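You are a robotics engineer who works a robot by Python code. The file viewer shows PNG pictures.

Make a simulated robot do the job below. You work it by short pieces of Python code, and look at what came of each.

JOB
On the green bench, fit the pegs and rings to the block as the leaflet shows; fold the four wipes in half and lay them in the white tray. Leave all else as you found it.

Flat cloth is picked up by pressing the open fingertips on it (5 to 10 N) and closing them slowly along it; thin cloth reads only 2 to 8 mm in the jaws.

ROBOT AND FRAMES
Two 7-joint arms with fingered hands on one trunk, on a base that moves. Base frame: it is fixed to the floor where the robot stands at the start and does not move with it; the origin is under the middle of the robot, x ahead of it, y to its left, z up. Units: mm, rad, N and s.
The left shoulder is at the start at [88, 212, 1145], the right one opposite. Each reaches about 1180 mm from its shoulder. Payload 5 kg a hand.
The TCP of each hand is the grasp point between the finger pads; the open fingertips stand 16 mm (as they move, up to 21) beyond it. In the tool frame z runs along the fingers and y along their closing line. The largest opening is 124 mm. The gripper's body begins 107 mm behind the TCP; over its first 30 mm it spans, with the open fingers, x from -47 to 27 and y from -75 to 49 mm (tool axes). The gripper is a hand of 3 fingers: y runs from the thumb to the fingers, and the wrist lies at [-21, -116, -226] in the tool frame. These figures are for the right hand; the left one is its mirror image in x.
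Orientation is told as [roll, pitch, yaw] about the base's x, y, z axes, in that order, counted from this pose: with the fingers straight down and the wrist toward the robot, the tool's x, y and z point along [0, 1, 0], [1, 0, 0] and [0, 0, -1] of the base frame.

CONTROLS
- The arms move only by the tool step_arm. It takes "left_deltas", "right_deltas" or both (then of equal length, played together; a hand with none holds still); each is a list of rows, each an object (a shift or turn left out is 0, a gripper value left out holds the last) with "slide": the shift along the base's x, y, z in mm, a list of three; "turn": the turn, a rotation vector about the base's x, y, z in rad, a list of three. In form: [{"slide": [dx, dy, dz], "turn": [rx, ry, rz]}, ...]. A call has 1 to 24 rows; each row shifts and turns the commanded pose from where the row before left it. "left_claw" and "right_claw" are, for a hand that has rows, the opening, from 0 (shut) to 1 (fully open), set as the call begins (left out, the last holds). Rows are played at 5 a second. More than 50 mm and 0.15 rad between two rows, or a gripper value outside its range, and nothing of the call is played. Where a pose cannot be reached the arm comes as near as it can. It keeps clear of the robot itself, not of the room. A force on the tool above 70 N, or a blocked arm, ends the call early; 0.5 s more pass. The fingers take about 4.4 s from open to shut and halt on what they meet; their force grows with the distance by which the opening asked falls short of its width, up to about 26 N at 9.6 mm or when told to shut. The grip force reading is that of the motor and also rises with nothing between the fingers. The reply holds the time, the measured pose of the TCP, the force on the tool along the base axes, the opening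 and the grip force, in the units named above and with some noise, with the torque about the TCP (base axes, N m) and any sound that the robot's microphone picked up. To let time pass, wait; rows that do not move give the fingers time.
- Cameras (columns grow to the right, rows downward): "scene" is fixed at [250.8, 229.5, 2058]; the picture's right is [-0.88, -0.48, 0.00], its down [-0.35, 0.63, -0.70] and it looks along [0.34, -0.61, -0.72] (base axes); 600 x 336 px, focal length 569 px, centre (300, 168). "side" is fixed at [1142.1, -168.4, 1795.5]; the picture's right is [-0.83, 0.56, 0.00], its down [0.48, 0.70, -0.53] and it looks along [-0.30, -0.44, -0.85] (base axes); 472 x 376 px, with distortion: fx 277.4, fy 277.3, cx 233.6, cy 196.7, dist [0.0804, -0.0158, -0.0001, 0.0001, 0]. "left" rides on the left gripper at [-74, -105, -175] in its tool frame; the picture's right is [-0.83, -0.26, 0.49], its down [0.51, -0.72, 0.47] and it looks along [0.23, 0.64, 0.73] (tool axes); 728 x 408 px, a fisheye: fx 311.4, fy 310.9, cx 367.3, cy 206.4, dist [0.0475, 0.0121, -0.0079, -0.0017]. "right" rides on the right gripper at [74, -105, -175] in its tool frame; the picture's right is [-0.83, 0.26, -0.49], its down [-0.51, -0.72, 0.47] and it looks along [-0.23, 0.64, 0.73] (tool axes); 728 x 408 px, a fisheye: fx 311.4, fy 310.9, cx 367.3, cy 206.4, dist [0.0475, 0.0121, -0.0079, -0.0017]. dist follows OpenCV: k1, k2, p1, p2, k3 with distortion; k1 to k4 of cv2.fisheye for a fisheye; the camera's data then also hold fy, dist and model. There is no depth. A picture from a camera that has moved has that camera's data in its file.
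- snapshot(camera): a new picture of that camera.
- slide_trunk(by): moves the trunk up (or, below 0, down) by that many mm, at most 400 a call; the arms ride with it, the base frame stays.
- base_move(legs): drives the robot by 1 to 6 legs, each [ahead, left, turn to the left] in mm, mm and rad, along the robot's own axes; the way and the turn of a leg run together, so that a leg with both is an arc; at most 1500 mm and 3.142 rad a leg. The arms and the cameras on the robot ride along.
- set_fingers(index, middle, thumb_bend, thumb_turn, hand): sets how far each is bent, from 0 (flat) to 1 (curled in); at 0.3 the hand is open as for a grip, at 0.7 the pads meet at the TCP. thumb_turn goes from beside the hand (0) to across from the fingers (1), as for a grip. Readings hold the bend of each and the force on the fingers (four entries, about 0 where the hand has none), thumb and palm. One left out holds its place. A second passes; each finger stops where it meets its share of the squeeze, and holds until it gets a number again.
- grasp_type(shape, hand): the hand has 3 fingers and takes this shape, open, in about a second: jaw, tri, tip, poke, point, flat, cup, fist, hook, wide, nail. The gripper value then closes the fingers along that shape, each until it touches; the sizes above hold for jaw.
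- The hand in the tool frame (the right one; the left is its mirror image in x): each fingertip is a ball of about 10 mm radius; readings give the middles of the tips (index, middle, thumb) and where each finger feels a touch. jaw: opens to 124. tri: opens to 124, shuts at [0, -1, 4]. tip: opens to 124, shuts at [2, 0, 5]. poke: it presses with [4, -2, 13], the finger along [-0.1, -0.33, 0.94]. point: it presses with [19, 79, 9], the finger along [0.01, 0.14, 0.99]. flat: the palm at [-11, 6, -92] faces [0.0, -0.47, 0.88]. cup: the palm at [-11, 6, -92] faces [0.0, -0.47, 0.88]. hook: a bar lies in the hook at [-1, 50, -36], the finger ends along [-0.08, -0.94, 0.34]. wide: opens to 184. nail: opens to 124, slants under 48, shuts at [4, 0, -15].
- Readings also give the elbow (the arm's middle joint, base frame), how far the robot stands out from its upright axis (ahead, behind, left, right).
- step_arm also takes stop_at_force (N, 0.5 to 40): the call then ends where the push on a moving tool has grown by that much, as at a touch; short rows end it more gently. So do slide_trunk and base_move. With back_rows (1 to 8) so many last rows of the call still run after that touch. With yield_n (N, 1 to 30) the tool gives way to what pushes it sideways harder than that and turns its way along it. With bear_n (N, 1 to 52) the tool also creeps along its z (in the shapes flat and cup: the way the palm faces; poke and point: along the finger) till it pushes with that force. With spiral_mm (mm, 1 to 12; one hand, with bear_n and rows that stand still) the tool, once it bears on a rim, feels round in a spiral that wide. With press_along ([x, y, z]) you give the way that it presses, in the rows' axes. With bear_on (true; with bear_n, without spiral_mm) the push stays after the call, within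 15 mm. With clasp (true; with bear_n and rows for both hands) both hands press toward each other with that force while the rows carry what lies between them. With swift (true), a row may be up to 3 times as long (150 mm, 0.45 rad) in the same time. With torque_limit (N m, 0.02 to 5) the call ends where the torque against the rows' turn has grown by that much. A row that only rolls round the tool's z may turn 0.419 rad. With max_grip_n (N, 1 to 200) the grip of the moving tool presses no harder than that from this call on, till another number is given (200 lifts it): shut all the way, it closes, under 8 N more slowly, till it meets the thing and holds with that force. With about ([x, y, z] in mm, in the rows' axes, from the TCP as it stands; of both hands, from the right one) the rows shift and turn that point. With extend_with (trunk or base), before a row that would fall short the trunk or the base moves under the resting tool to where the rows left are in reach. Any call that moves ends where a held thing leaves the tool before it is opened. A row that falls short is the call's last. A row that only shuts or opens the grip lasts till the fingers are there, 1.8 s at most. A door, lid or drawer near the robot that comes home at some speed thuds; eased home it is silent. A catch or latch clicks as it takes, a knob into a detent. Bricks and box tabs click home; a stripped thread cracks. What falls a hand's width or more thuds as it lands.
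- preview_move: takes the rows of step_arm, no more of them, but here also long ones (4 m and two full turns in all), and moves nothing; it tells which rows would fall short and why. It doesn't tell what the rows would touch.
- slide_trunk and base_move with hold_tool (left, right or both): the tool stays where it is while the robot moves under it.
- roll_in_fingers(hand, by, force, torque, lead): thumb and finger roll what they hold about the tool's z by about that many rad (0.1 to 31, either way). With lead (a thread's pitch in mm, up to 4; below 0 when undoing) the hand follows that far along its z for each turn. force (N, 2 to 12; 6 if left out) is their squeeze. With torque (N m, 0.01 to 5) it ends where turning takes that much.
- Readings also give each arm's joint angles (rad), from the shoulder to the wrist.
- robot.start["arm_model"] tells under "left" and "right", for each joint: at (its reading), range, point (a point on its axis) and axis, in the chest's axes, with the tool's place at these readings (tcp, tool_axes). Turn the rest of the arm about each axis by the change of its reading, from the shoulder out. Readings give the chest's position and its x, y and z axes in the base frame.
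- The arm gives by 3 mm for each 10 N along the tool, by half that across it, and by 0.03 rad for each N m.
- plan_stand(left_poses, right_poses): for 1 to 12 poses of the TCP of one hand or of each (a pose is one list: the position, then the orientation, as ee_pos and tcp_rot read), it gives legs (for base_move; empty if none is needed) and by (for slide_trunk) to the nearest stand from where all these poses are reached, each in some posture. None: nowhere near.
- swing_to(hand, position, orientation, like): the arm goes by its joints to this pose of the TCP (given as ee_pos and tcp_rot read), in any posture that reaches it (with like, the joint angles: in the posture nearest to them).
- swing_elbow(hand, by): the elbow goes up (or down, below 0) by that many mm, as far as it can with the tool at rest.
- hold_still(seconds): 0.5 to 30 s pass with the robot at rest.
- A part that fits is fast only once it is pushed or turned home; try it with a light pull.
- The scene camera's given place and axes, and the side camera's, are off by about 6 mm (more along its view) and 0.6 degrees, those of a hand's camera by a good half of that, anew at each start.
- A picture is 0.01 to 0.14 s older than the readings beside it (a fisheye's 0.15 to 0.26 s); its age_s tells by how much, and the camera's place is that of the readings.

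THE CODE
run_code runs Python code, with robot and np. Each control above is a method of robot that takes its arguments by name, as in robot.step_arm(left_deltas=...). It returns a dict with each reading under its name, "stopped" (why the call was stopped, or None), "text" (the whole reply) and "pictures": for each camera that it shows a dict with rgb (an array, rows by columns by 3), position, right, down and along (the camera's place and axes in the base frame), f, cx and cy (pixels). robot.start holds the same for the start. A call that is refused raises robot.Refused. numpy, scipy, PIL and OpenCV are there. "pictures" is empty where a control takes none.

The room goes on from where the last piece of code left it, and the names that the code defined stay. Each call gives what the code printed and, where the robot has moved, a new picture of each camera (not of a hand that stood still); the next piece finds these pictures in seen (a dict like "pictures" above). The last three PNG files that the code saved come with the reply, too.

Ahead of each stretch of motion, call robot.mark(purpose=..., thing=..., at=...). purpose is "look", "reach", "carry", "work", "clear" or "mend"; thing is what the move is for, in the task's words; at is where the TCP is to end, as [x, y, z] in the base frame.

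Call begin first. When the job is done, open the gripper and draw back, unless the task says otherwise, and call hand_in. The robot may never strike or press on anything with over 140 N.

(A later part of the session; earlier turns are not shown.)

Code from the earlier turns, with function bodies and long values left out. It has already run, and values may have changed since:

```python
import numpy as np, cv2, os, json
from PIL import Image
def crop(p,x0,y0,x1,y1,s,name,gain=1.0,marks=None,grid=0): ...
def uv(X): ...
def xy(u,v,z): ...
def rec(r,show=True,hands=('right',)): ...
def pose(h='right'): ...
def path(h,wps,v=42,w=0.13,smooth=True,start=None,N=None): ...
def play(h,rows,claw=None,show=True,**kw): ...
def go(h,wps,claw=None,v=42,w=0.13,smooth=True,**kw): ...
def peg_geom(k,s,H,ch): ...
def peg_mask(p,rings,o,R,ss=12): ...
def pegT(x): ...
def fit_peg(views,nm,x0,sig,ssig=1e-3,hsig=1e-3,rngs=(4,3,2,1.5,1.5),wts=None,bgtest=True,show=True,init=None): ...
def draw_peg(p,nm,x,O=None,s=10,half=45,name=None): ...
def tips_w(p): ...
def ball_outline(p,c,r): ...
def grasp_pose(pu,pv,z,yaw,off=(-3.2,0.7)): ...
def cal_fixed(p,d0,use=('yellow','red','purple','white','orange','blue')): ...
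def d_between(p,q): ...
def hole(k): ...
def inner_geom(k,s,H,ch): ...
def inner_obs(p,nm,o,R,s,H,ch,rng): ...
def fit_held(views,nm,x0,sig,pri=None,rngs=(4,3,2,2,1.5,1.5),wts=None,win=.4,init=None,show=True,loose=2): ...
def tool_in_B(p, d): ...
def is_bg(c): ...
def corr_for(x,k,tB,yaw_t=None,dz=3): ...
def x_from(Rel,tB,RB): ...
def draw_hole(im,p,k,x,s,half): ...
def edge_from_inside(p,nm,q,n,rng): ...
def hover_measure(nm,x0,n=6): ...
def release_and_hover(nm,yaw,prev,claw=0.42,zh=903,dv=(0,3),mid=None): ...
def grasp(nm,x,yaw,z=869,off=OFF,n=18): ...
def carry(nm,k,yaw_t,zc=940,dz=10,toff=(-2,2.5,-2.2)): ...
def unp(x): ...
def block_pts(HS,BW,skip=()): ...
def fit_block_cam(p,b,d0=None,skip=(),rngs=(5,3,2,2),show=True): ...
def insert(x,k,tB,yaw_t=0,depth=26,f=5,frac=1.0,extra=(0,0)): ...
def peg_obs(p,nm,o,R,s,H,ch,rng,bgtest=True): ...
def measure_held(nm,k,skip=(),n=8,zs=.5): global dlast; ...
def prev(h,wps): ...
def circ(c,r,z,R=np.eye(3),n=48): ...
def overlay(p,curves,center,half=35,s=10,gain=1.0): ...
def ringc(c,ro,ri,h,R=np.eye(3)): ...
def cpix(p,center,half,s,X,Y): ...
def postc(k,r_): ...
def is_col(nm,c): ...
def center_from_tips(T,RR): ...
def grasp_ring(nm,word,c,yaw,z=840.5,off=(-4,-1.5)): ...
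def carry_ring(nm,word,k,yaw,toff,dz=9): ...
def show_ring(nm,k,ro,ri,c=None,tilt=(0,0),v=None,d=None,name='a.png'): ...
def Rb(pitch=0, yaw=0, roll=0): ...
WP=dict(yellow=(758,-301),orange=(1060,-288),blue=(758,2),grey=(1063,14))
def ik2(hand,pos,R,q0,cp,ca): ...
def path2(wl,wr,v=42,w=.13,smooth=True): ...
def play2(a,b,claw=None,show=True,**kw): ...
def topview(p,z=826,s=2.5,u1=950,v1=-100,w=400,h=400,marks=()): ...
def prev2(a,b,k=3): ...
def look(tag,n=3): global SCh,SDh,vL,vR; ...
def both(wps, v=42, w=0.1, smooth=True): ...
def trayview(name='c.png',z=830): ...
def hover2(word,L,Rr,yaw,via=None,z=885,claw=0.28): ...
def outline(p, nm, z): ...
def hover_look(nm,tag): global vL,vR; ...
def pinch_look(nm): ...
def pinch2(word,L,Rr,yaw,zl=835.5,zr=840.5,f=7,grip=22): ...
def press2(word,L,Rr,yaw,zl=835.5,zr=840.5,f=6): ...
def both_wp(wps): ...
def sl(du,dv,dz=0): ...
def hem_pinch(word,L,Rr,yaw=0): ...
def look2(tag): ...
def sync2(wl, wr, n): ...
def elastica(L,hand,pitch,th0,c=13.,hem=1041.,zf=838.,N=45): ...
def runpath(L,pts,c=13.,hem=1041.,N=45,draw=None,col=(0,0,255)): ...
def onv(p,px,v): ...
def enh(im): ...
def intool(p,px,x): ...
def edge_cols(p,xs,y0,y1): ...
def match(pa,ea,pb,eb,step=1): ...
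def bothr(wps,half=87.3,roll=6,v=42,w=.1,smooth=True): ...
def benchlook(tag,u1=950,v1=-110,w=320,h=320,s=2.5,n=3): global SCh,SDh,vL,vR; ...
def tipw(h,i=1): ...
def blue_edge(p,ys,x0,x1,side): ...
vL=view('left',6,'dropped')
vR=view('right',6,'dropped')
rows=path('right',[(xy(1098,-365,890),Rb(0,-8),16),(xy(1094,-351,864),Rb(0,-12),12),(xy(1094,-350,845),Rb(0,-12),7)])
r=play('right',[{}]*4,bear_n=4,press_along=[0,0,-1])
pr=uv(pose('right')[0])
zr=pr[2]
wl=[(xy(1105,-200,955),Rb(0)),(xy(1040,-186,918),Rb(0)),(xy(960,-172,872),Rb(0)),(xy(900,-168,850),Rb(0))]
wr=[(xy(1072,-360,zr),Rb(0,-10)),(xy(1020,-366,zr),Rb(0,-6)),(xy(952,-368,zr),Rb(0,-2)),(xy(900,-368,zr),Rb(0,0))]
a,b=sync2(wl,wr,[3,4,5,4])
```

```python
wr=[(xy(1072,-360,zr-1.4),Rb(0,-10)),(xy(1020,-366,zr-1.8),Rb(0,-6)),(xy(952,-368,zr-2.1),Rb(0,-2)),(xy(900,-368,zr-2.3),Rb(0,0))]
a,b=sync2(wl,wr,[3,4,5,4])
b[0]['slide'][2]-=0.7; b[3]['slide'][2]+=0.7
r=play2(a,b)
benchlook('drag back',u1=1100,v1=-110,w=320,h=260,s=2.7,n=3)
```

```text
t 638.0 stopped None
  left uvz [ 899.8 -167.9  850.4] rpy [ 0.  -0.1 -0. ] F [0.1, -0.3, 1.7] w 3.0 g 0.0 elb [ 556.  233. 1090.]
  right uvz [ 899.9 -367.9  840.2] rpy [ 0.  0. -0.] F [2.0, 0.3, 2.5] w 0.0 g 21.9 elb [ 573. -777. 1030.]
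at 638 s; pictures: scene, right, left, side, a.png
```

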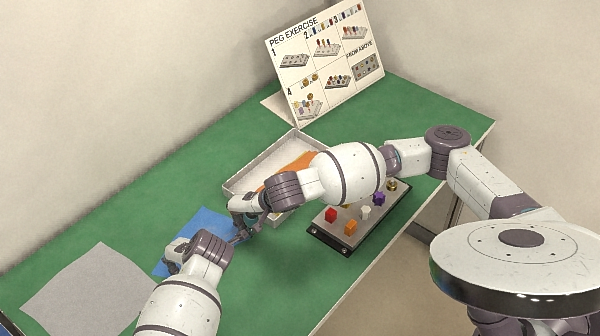

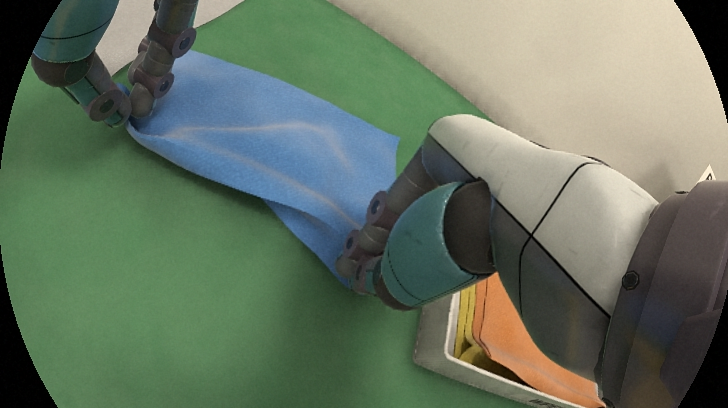

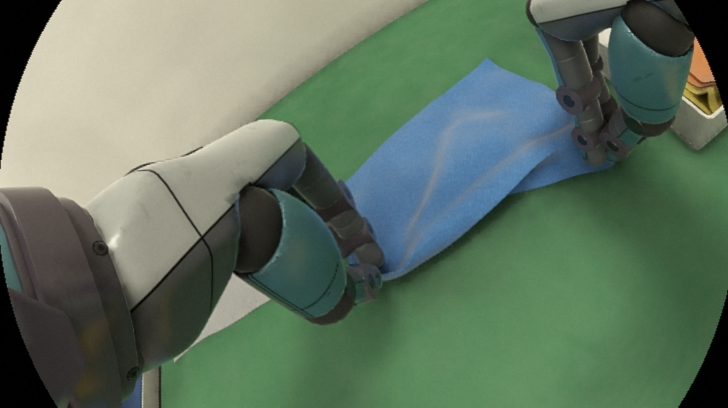

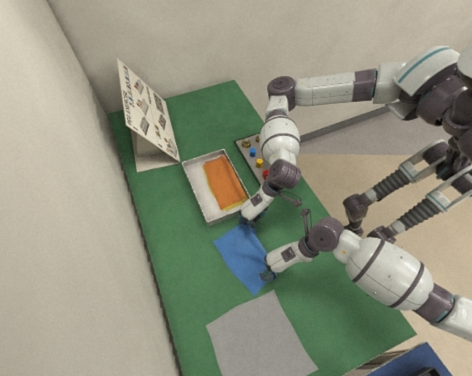

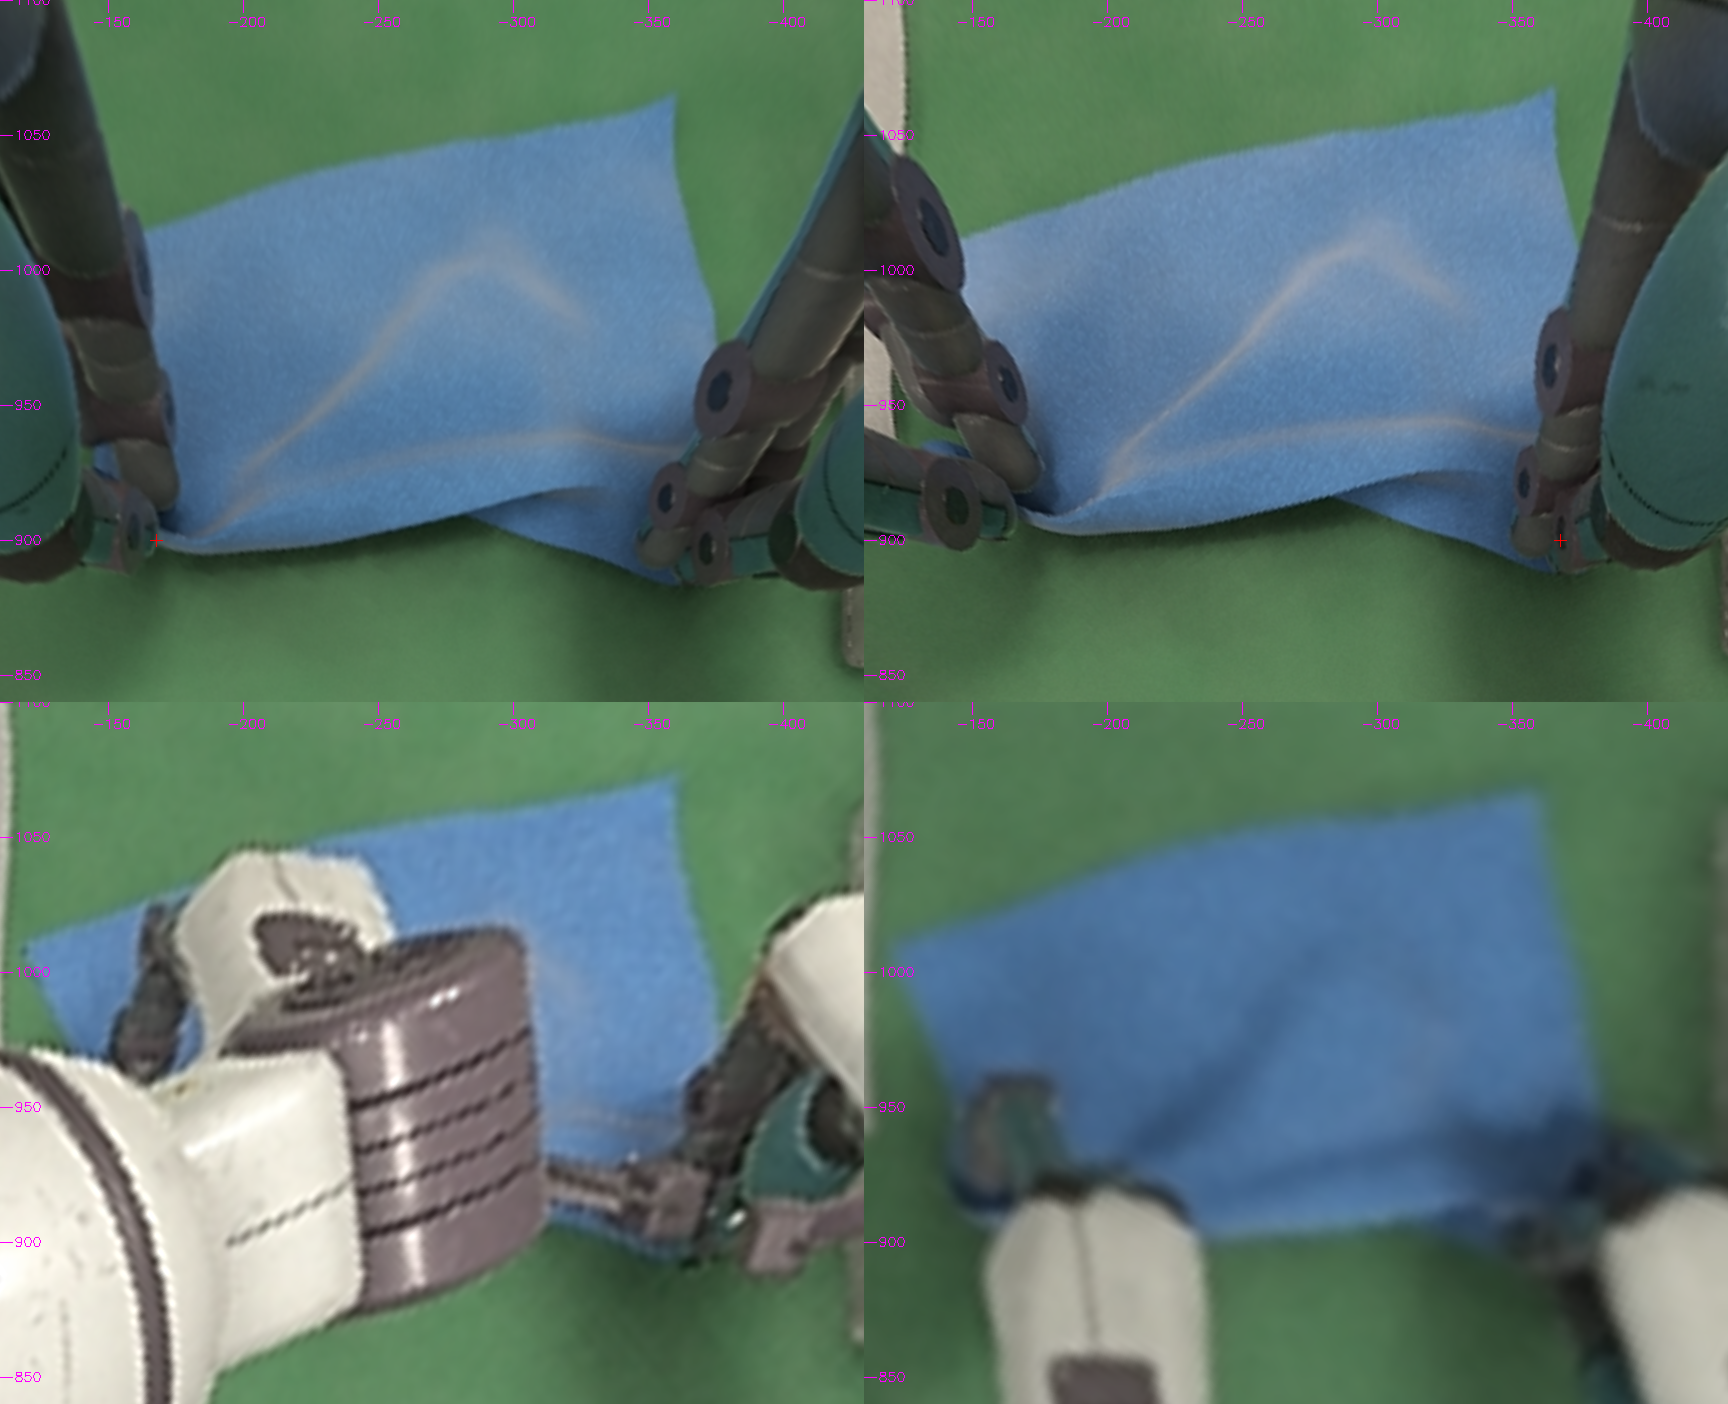

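```python
robot.mark(purpose='mend',thing='blue wipe',at=list(xy(715,-368,840)))
a,b=sync2([(xy(860,-170,847),Rb(0)),(xy(730,-172,845),Rb(0))],[(xy(855,-368,839.6),Rb(0)),(xy(712,-368,839.0),Rb(0))],[3,8])
r=play2(a,b)
r=rec(robot.step_arm(left_deltas=[{}]*3,right_deltas=[dict(slide=[0,0,2]),dict(slide=[0,0,4]),dict(slide=[0,0,6])],left_claw=0.2),show=False)
a,b=sync2([(xy(731,-172,868),Rb(1,0,-2)),(xy(752,-168,886),Rb(3,0,-5)),(xy(795,-158,886),Rb(7,0,-9)),(xy(803,-156,876),Rb(8,0,-10))],
          [(xy(714,-368,874),Rb(1,0,2)),(xy(750,-365,890),Rb(3,0,5)),(xy(835,-350,890),Rb(7,0,9)),(xy(850,-346,880),Rb(8,0,10))],[2,2,3,1])
prev2(a,b); r=play2(a,b,claw=0.2)
print(tipw('left'),tipw('right'))
benchlook('over corners',u1=950,v1=-100,w=320,h=280,s=2.7,n=3)
```

```text
t 641.1 stopped None
  left uvz [ 729.7 -172.1  845.4] rpy [-0.1  0.  -0.1] F [-0.1, -0.2, 1.6] w 3.0 g 0.0 elb [ 508.  279. 1084.]
  right uvz [ 712.2 -367.5  839.4] rpy [ 0.3 -0.1 -0. ] F [2.6, -1.0, 3.8] w 0.0 g 22.1 elb [ 528. -825. 1017.]
10 every row is in reach
left fingertips at the last pose, as now bent (base frame): [[779.0, -319.0, 870.0], [781.0, -297.0, 866.0], [734.0, -304.0, 877.0]]
right fingertips at the last pose, as now bent (base frame): [[776.0, -493.0, 876.0], [772.0, -518.0, 872.0], [760.0, -503.0, 878.0]]
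t 645.3 stopped None
  left uvz [ 803.1 -156.4  876.7] rpy [-9.6  8.   0.3] F [-0.5, 0.0, 1.9] w 27.9 g 0.1 elb [ 500.  288. 1099.]
  right uvz [ 850.3 -345.8  880.7] rpy [10.   8.   0.1] F [0.1, 0.3, 0.1] w 25.2 g 0.0 elb [ 563. -792. 1035.]
[ 823.999 -142.067  865.669] [ 870.466 -360.678  870.192]
at 645 s; pictures: scene, right, left, side, a.png
```

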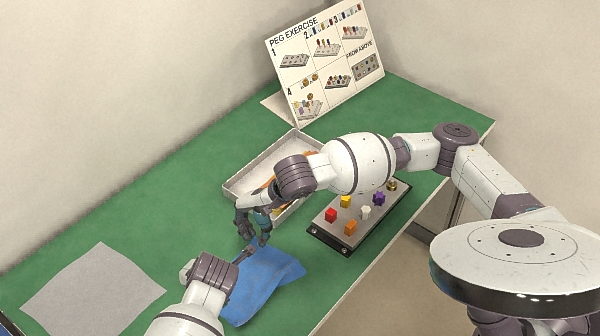

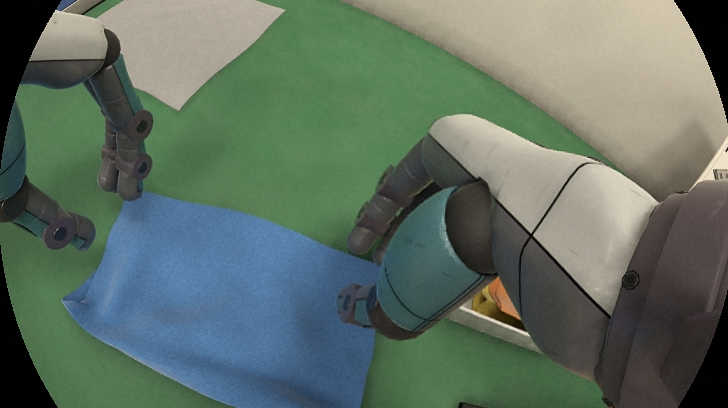

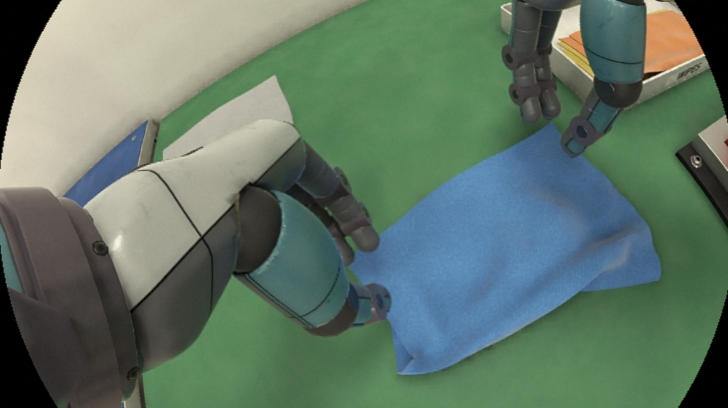

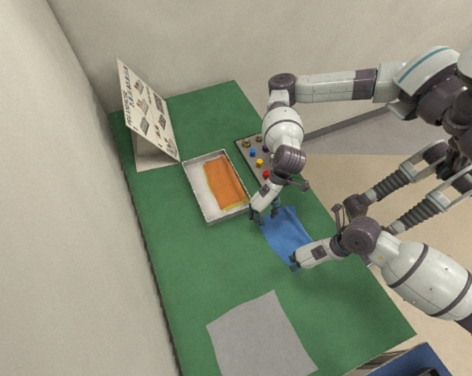

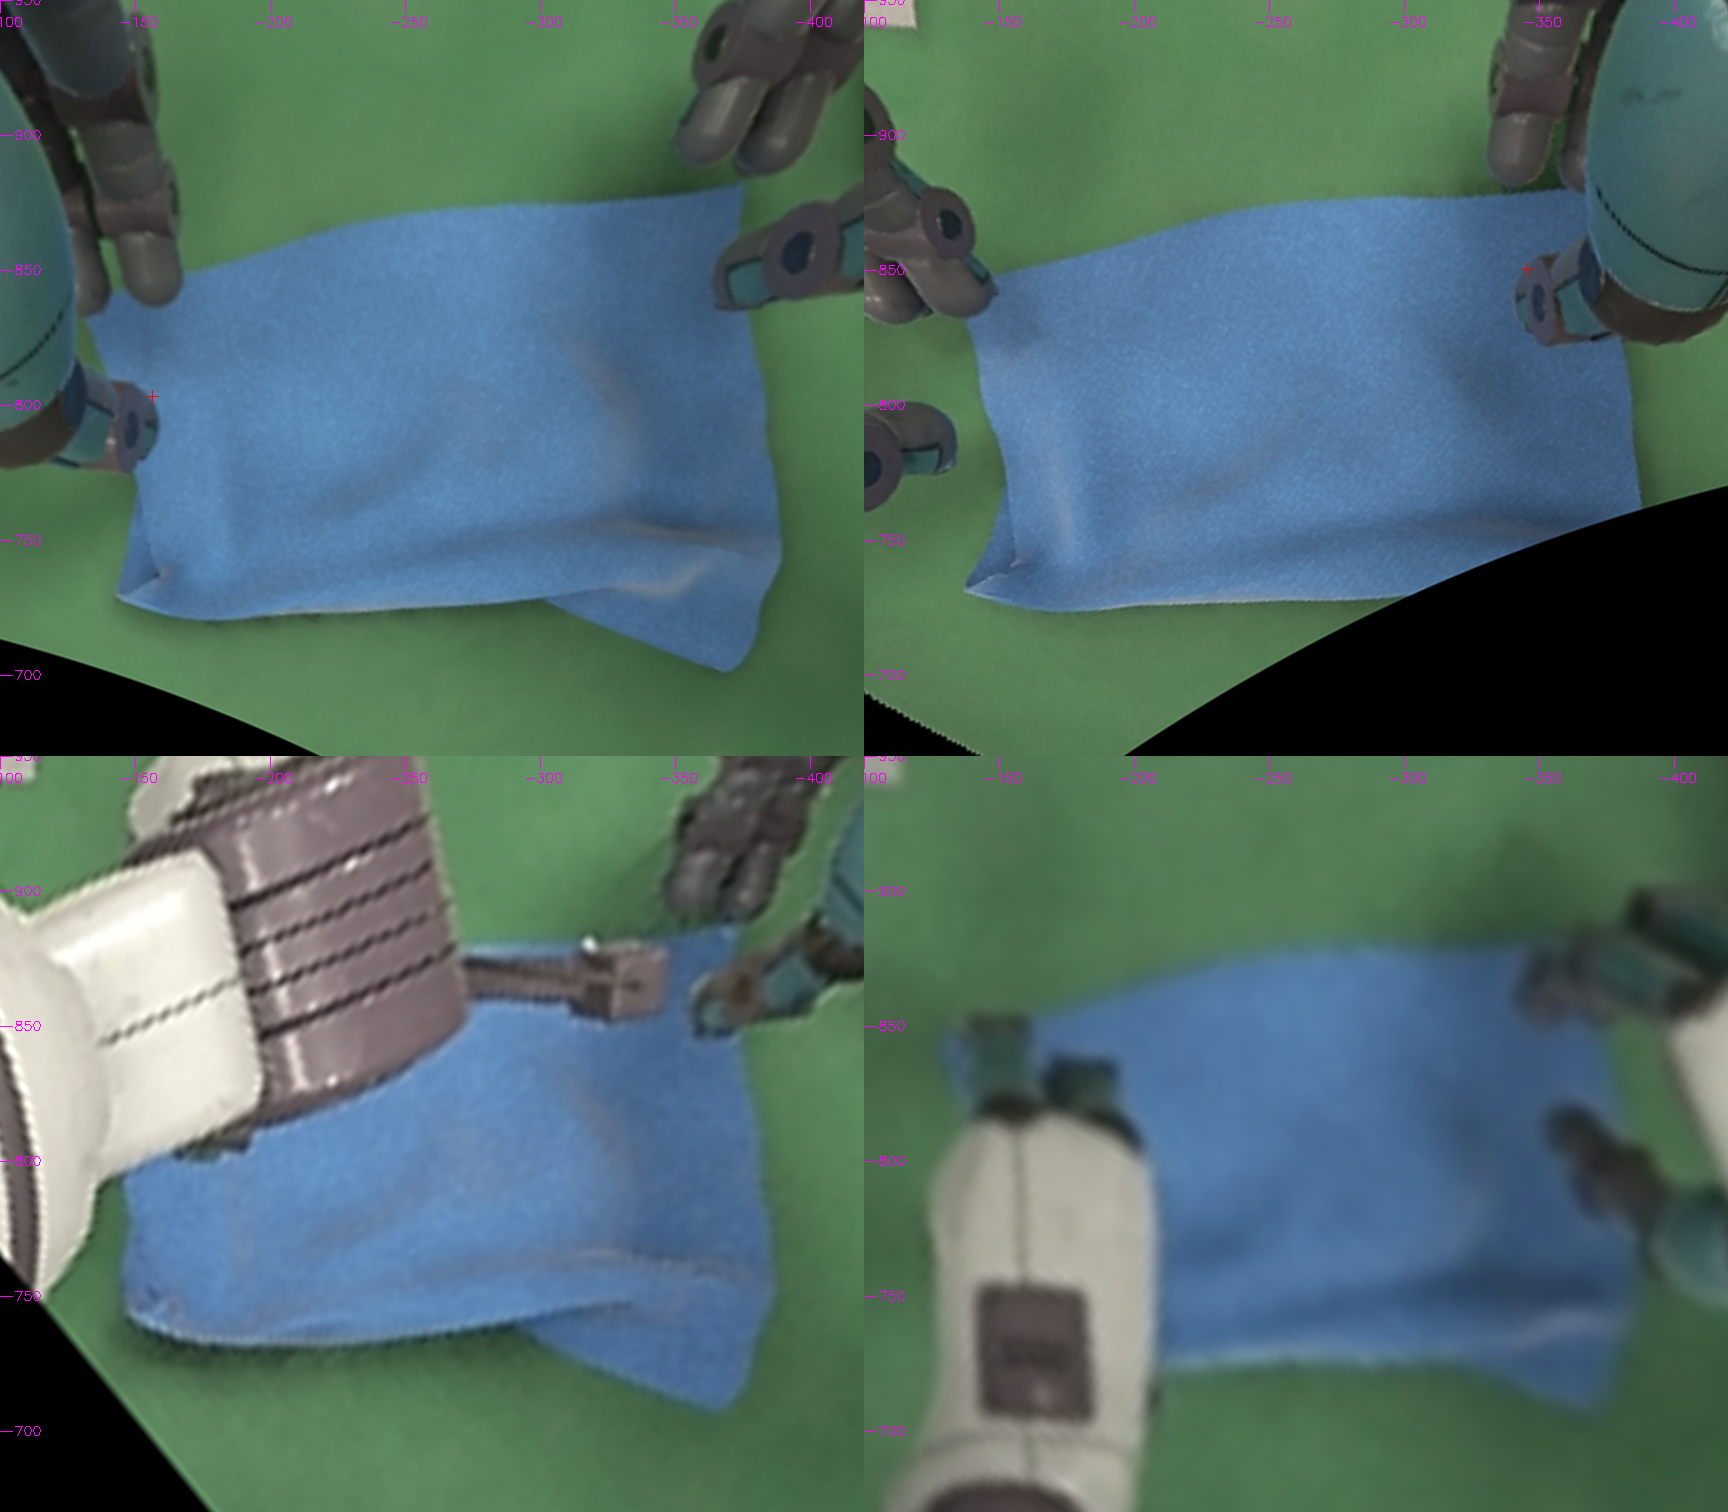

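```python
robot.mark(purpose='mend',thing='blue wipe',at=list(xy(1083,-361,845)))
dl=np.array([829,-143,832.5])-tipw('left'); dr=np.array([871,-365,837])-tipw('right')
pl,Rl=pose('left'); pr,Rr=pose('right')
a,b=sync2([(pl+xy(dl[0],dl[1],dl[2]+9),Rl),(pl+xy(*dl),Rl)],[(pr+xy(dr[0],dr[1],dr[2]+9),Rr),(pr+xy(*dr),Rr)],[2,2])
r=play2(a,b,show=False)
r=play2([{}]*7,[{}]*7,bear_n=5,press_along=[0,0,-1])
print(tipw('left'),tipw('right'))
if min(r['left_contact_force'][2],r['right_contact_force'][2])<3.5: r=play2([{}]*4,[{}]*4,bear_n=5,press_along=[0,0,-1])
a=[dict(slide=sl(7,-1))]+[dict(slide=sl(13,-1.4))]*5
b=[dict(slide=sl(2,-2))]+[dict(slide=sl(5.6,-1.8))]*5
r=play2(a,b,bear_n=5,press_along=[0,0,-1])
print(tipw('left'),tipw('right'))
benchlook('unroll 1',u1=980,v1=-100,w=320,h=290,s=2.7,n=2)
```

```text
t 648.9 stopped None
  left uvz [ 808.5 -156.7  841.3] rpy [-9.5  7.7  0.3] F [0.9, -0.8, 5.3] w 27.0 g 0.1 elb [ 501.  285. 1083.]
  right uvz [ 851.7 -350.3  844.6] rpy [ 9.9  7.6 -0. ] F [1.1, 1.4, 4.4] w 25.8 g 0.0 elb [ 555. -796. 1022.]
[ 829.421 -142.334  830.423] [ 873.081 -365.364  834.786]
t 650.6 stopped None
  left uvz [ 879.3 -165.2  840.4] rpy [-9.5  7.9  0.4] F [-2.2, 0.7, 4.7] w 27.3 g 0.1 elb [ 536.  251. 1075.]
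  right uvz [ 880.2 -360.7  844.2] rpy [ 9.9  7.8 -0.1] F [-3.5, 0.6, 5.3] w 25.5 g 0.0 elb [ 559. -791. 1022.]
[ 898.954 -150.299  831.68 ] [ 900.944 -374.384  835.258]
at 651 s; pictures: scene, right, left, side, a.png
```

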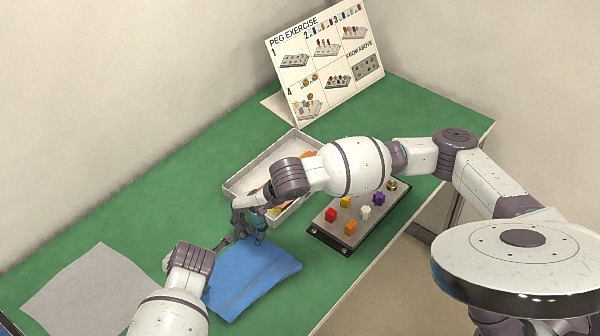

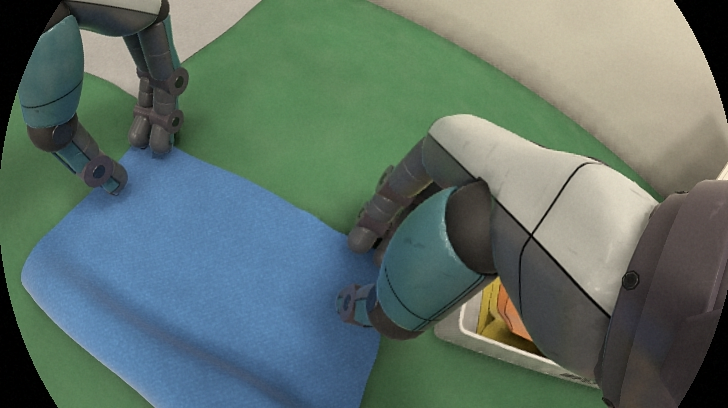

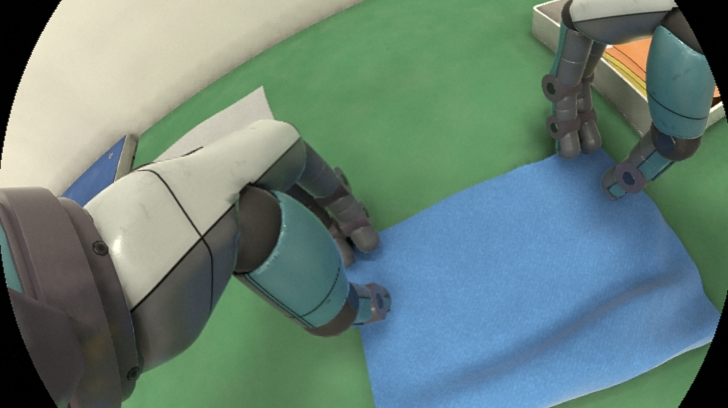

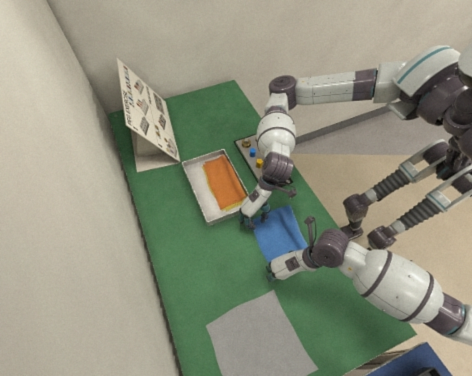

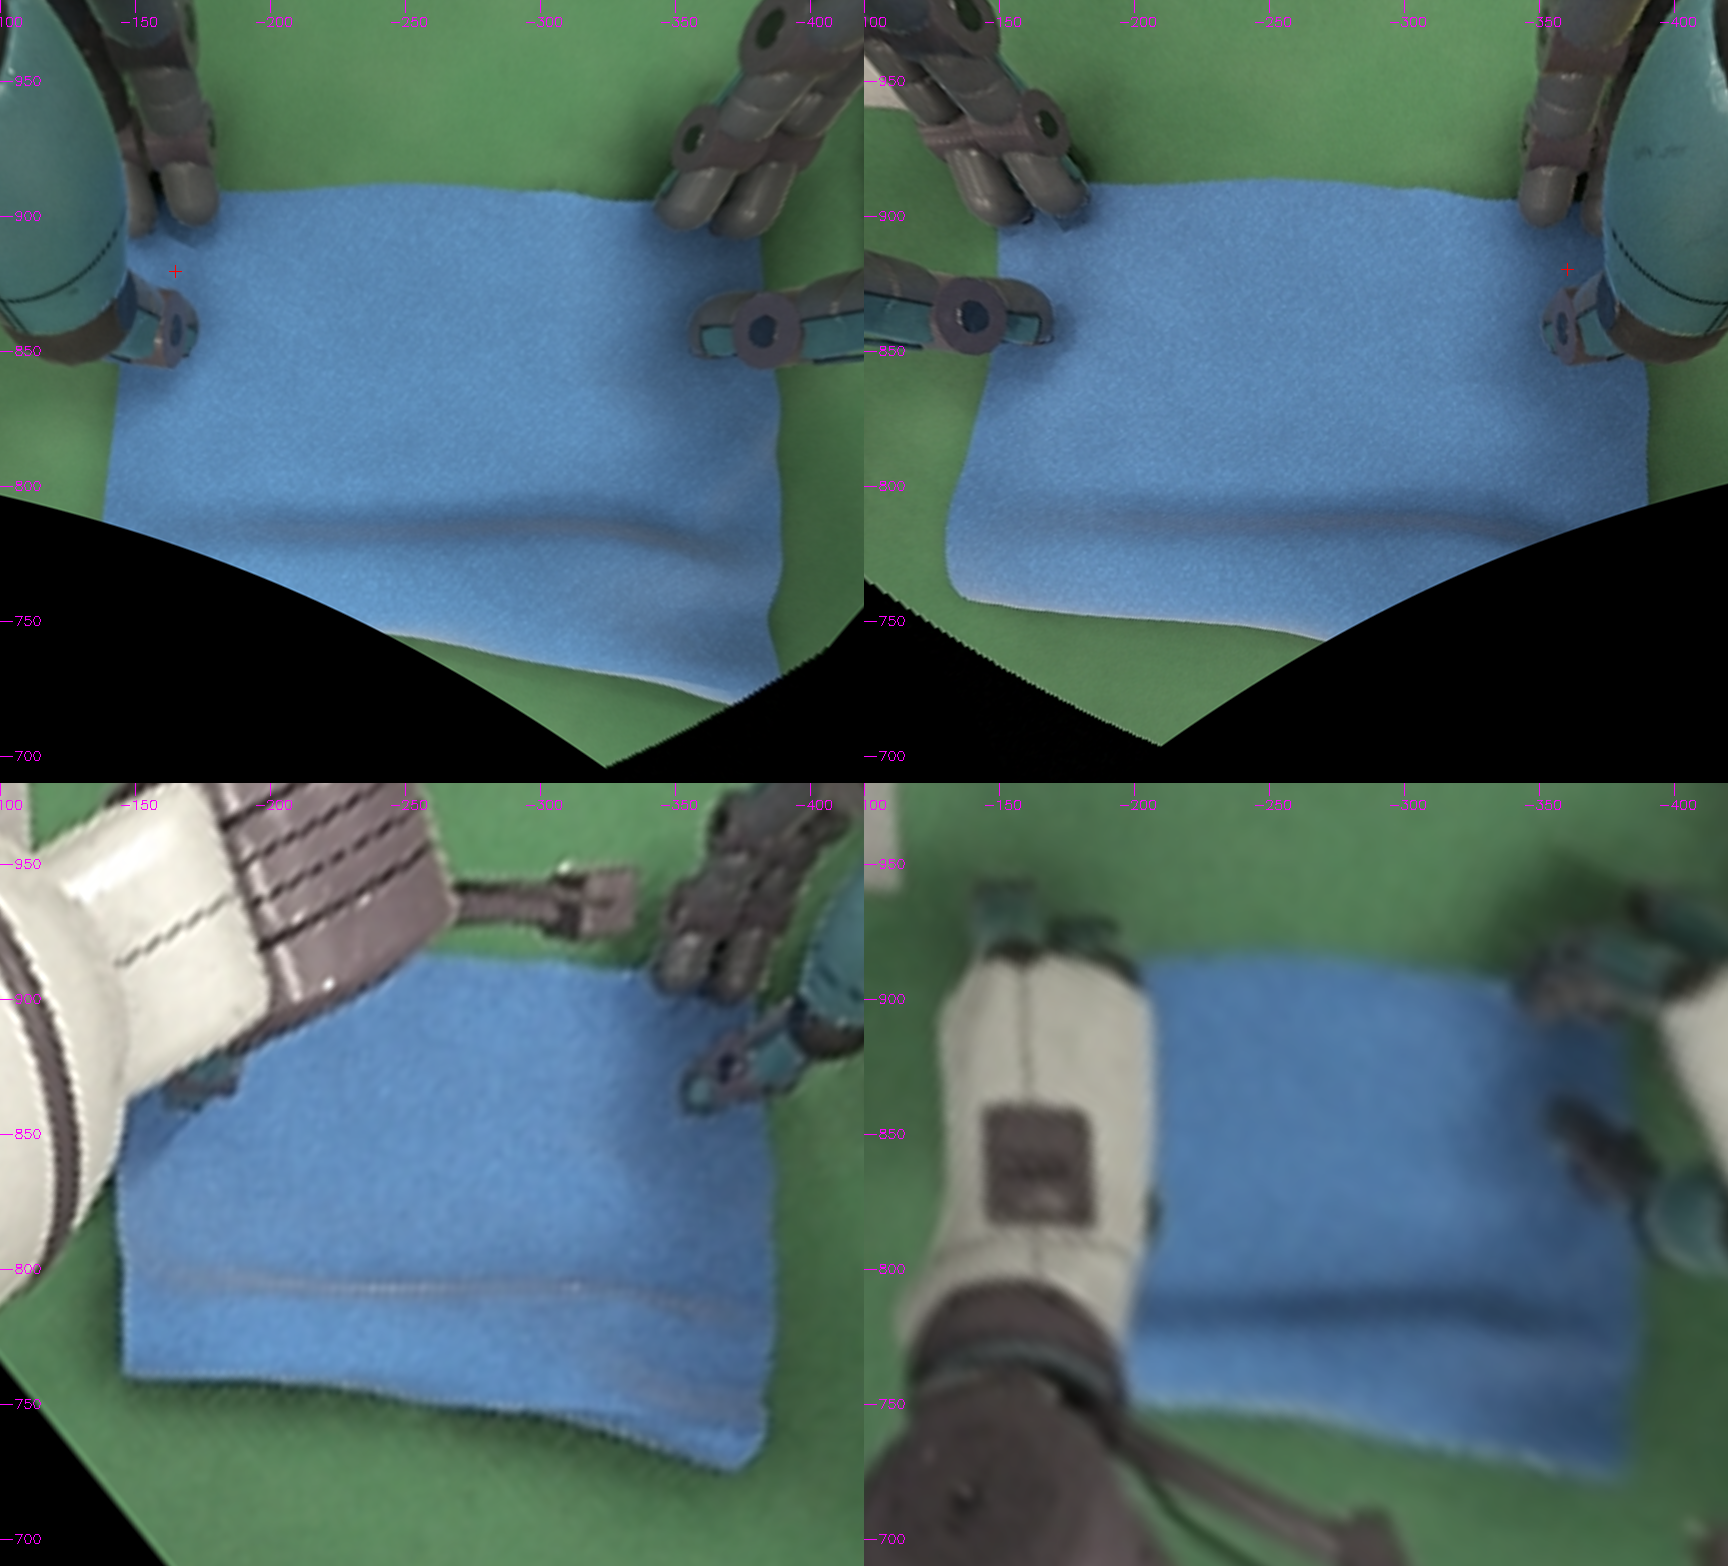

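```python
robot.mark(purpose='mend',thing='blue wipe',at=list(xy(1083,-362,845)))
a=[dict(slide=sl(8,0))]+[dict(slide=sl(13,0))]*15+[dict(slide=sl(5,0))]
b=[dict(slide=sl(8,-1))]+[dict(slide=sl(13,-1))]*1+[dict(slide=sl(13,0))]*14+[dict(slide=sl(5,0))]
r=play2(a,b,bear_n=5,press_along=[0,0,-1])
benchlook('unroll 2',u1=1150,v1=-100,w=320,h=330,s=2.4,n=2)
```

```text
t 654.5 stopped None
  left uvz [1087.7 -165.8  840.4] rpy [-9.5  7.9  0.4] F [-2.5, -0.5, 4.4] w 27.9 g 0.2 elb [ 624.  120. 1066.]
  right uvz [1089.  -362.7  845.7] rpy [10.2  8.1  0.1] F [-2.4, 0.1, 3.3] w 25.8 g 0.1 elb [ 635. -662. 1035.]
at 654 s; pictures: scene, right, left, side, a.png
```

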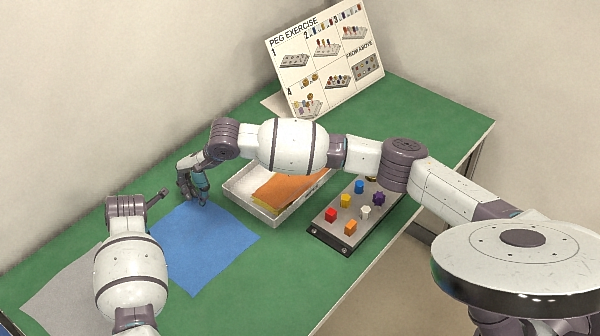

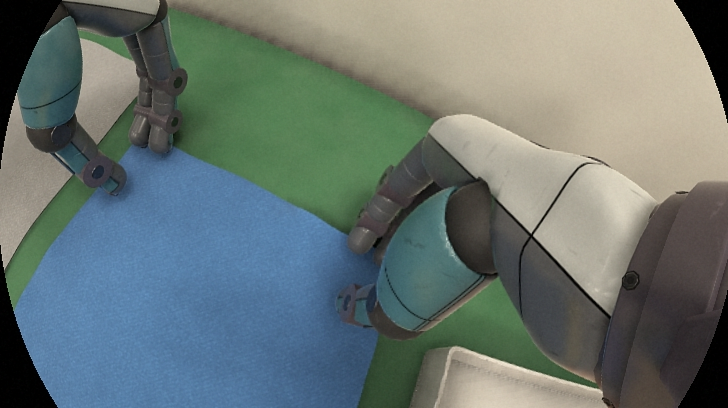

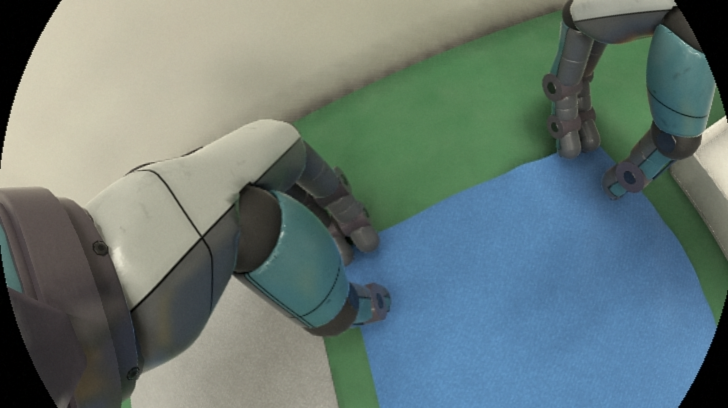

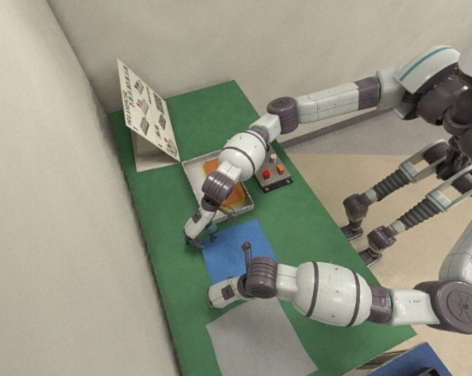

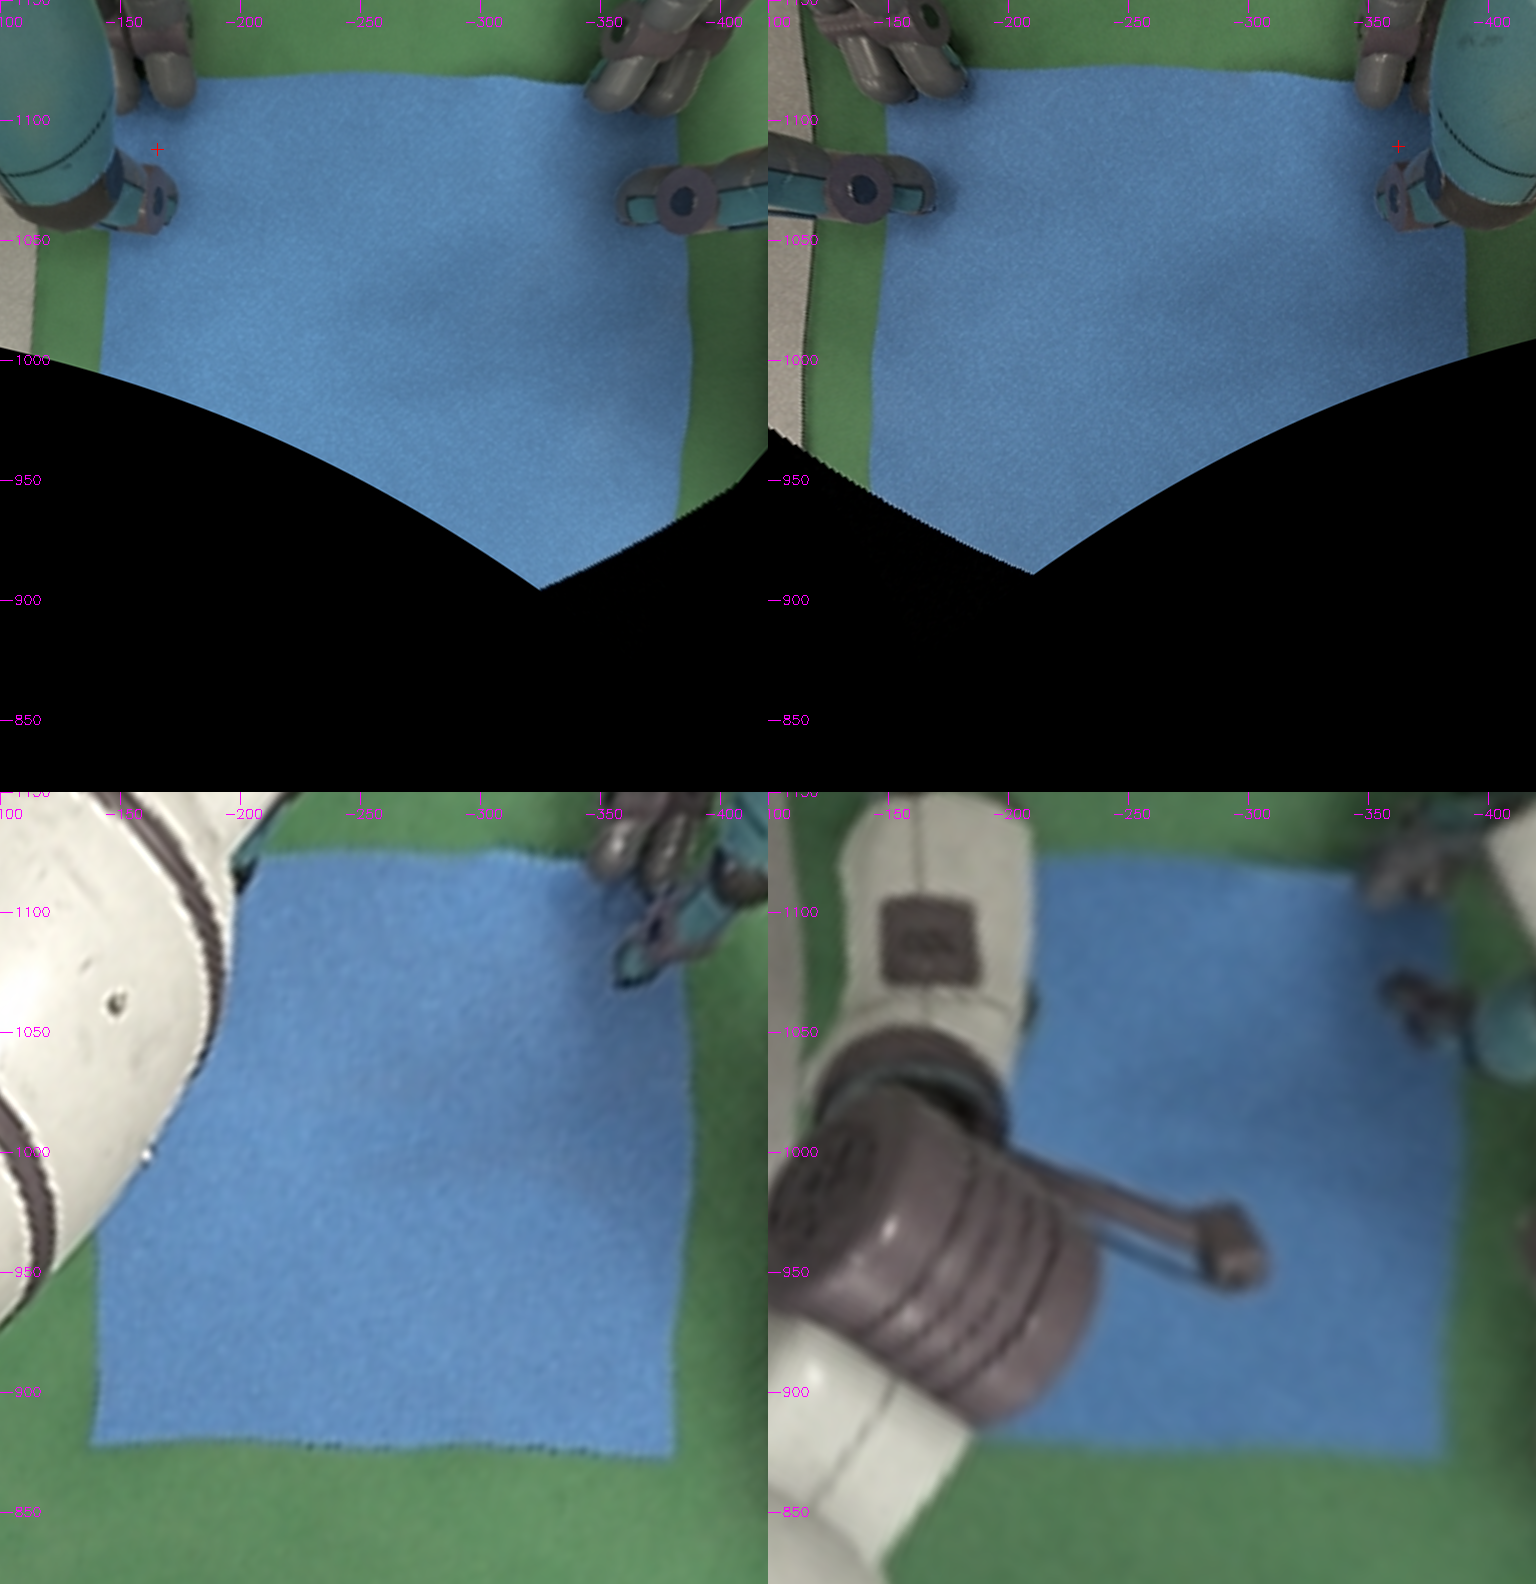

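```python
WP['blue']=(998,-264)
robot.mark(purpose='reach',thing='blue wipe',at=list(xy(1002,-369,842)))
pl,pr=uv(pose('left')[0]),uv(pose('right')[0])
a,b=sync2([(xy(pl[0],pl[1],pl[2]+12),Rb(8,0,-10)),(xy(pl[0]-14,pl[1],895),Rb(4,0,-5))],
          [(xy(pr[0],pr[1],pr[2]+12),Rb(8,0,10)),(xy(pr[0]-14,pr[1]-2,899),Rb(4,0,5))],[2,2])
r=play2(a,b,show=False)
for h in('left','right'):
    r=rec(robot.grasp_type(shape='tip',hand=h),hands=(h,)); print(r[h+'_fingertips'])
a,b=sync2([(xy(1020,-163,903),Rb(1,0,-1)),(xy(1000,-162,893),Rb(0))],[(xy(1020,-368,907),Rb(1,0,1)),(xy(1002,-369,897),Rb(0))],[5,4])
r=play2(a,b,claw=0.33)
print(r['left_fingertips'],r['right_fingertips'])
benchlook('hover blue',u1=1150,v1=-105,h=320,s=2.5,n=4)
```

```text
t 657.1 stopped None
  left uvz [1075.  -165.1  893.1] rpy [-5.2  4.2 -0. ] F [-0.1, -0.2, 1.5] w 111.6 g 0.0 elb [ 620.  139. 1093.]
[[-0.5, 70.4, 3.0], [12.8, -6.3, -52.2], [-0.1, -70.0, 3.2]]
t 658.3 stopped None
  right uvz [1075.7 -365.7  895.9] rpy [ 4.9  4.  -0.2] F [-0.3, 0.3, 0.1] w 118.2 g 0.2 elb [ 635. -679. 1060.]
[[1.0, 70.6, 3.6], [-12.2, -4.5, -50.8], [0.9, -69.7, 3.3]]
t 661.2 stopped None
  left uvz [1000.3 -162.7  893.4] rpy [-0.3  0.  -0. ] F [-0.2, -0.3, 1.4] w 38.1 g 0.0 elb [ 590.  190. 1093.]
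  right uvz [1002.7 -367.9  896.7] rpy [-0.1 -0.3 -0.1] F [0.3, -0.3, 0.2] w 39.9 g 0.1 elb [ 609. -729. 1052.]
[[-0.6, 29.8, 5.3], [13.1, -4.2, -57.0], [-0.3, -30.7, 4.4]] [[0.9, 30.8, 5.3], [-12.9, -3.9, -57.2], [0.0, -31.3, 4.6]]
at 661 s; pictures: scene, right, left, side, a.png
```

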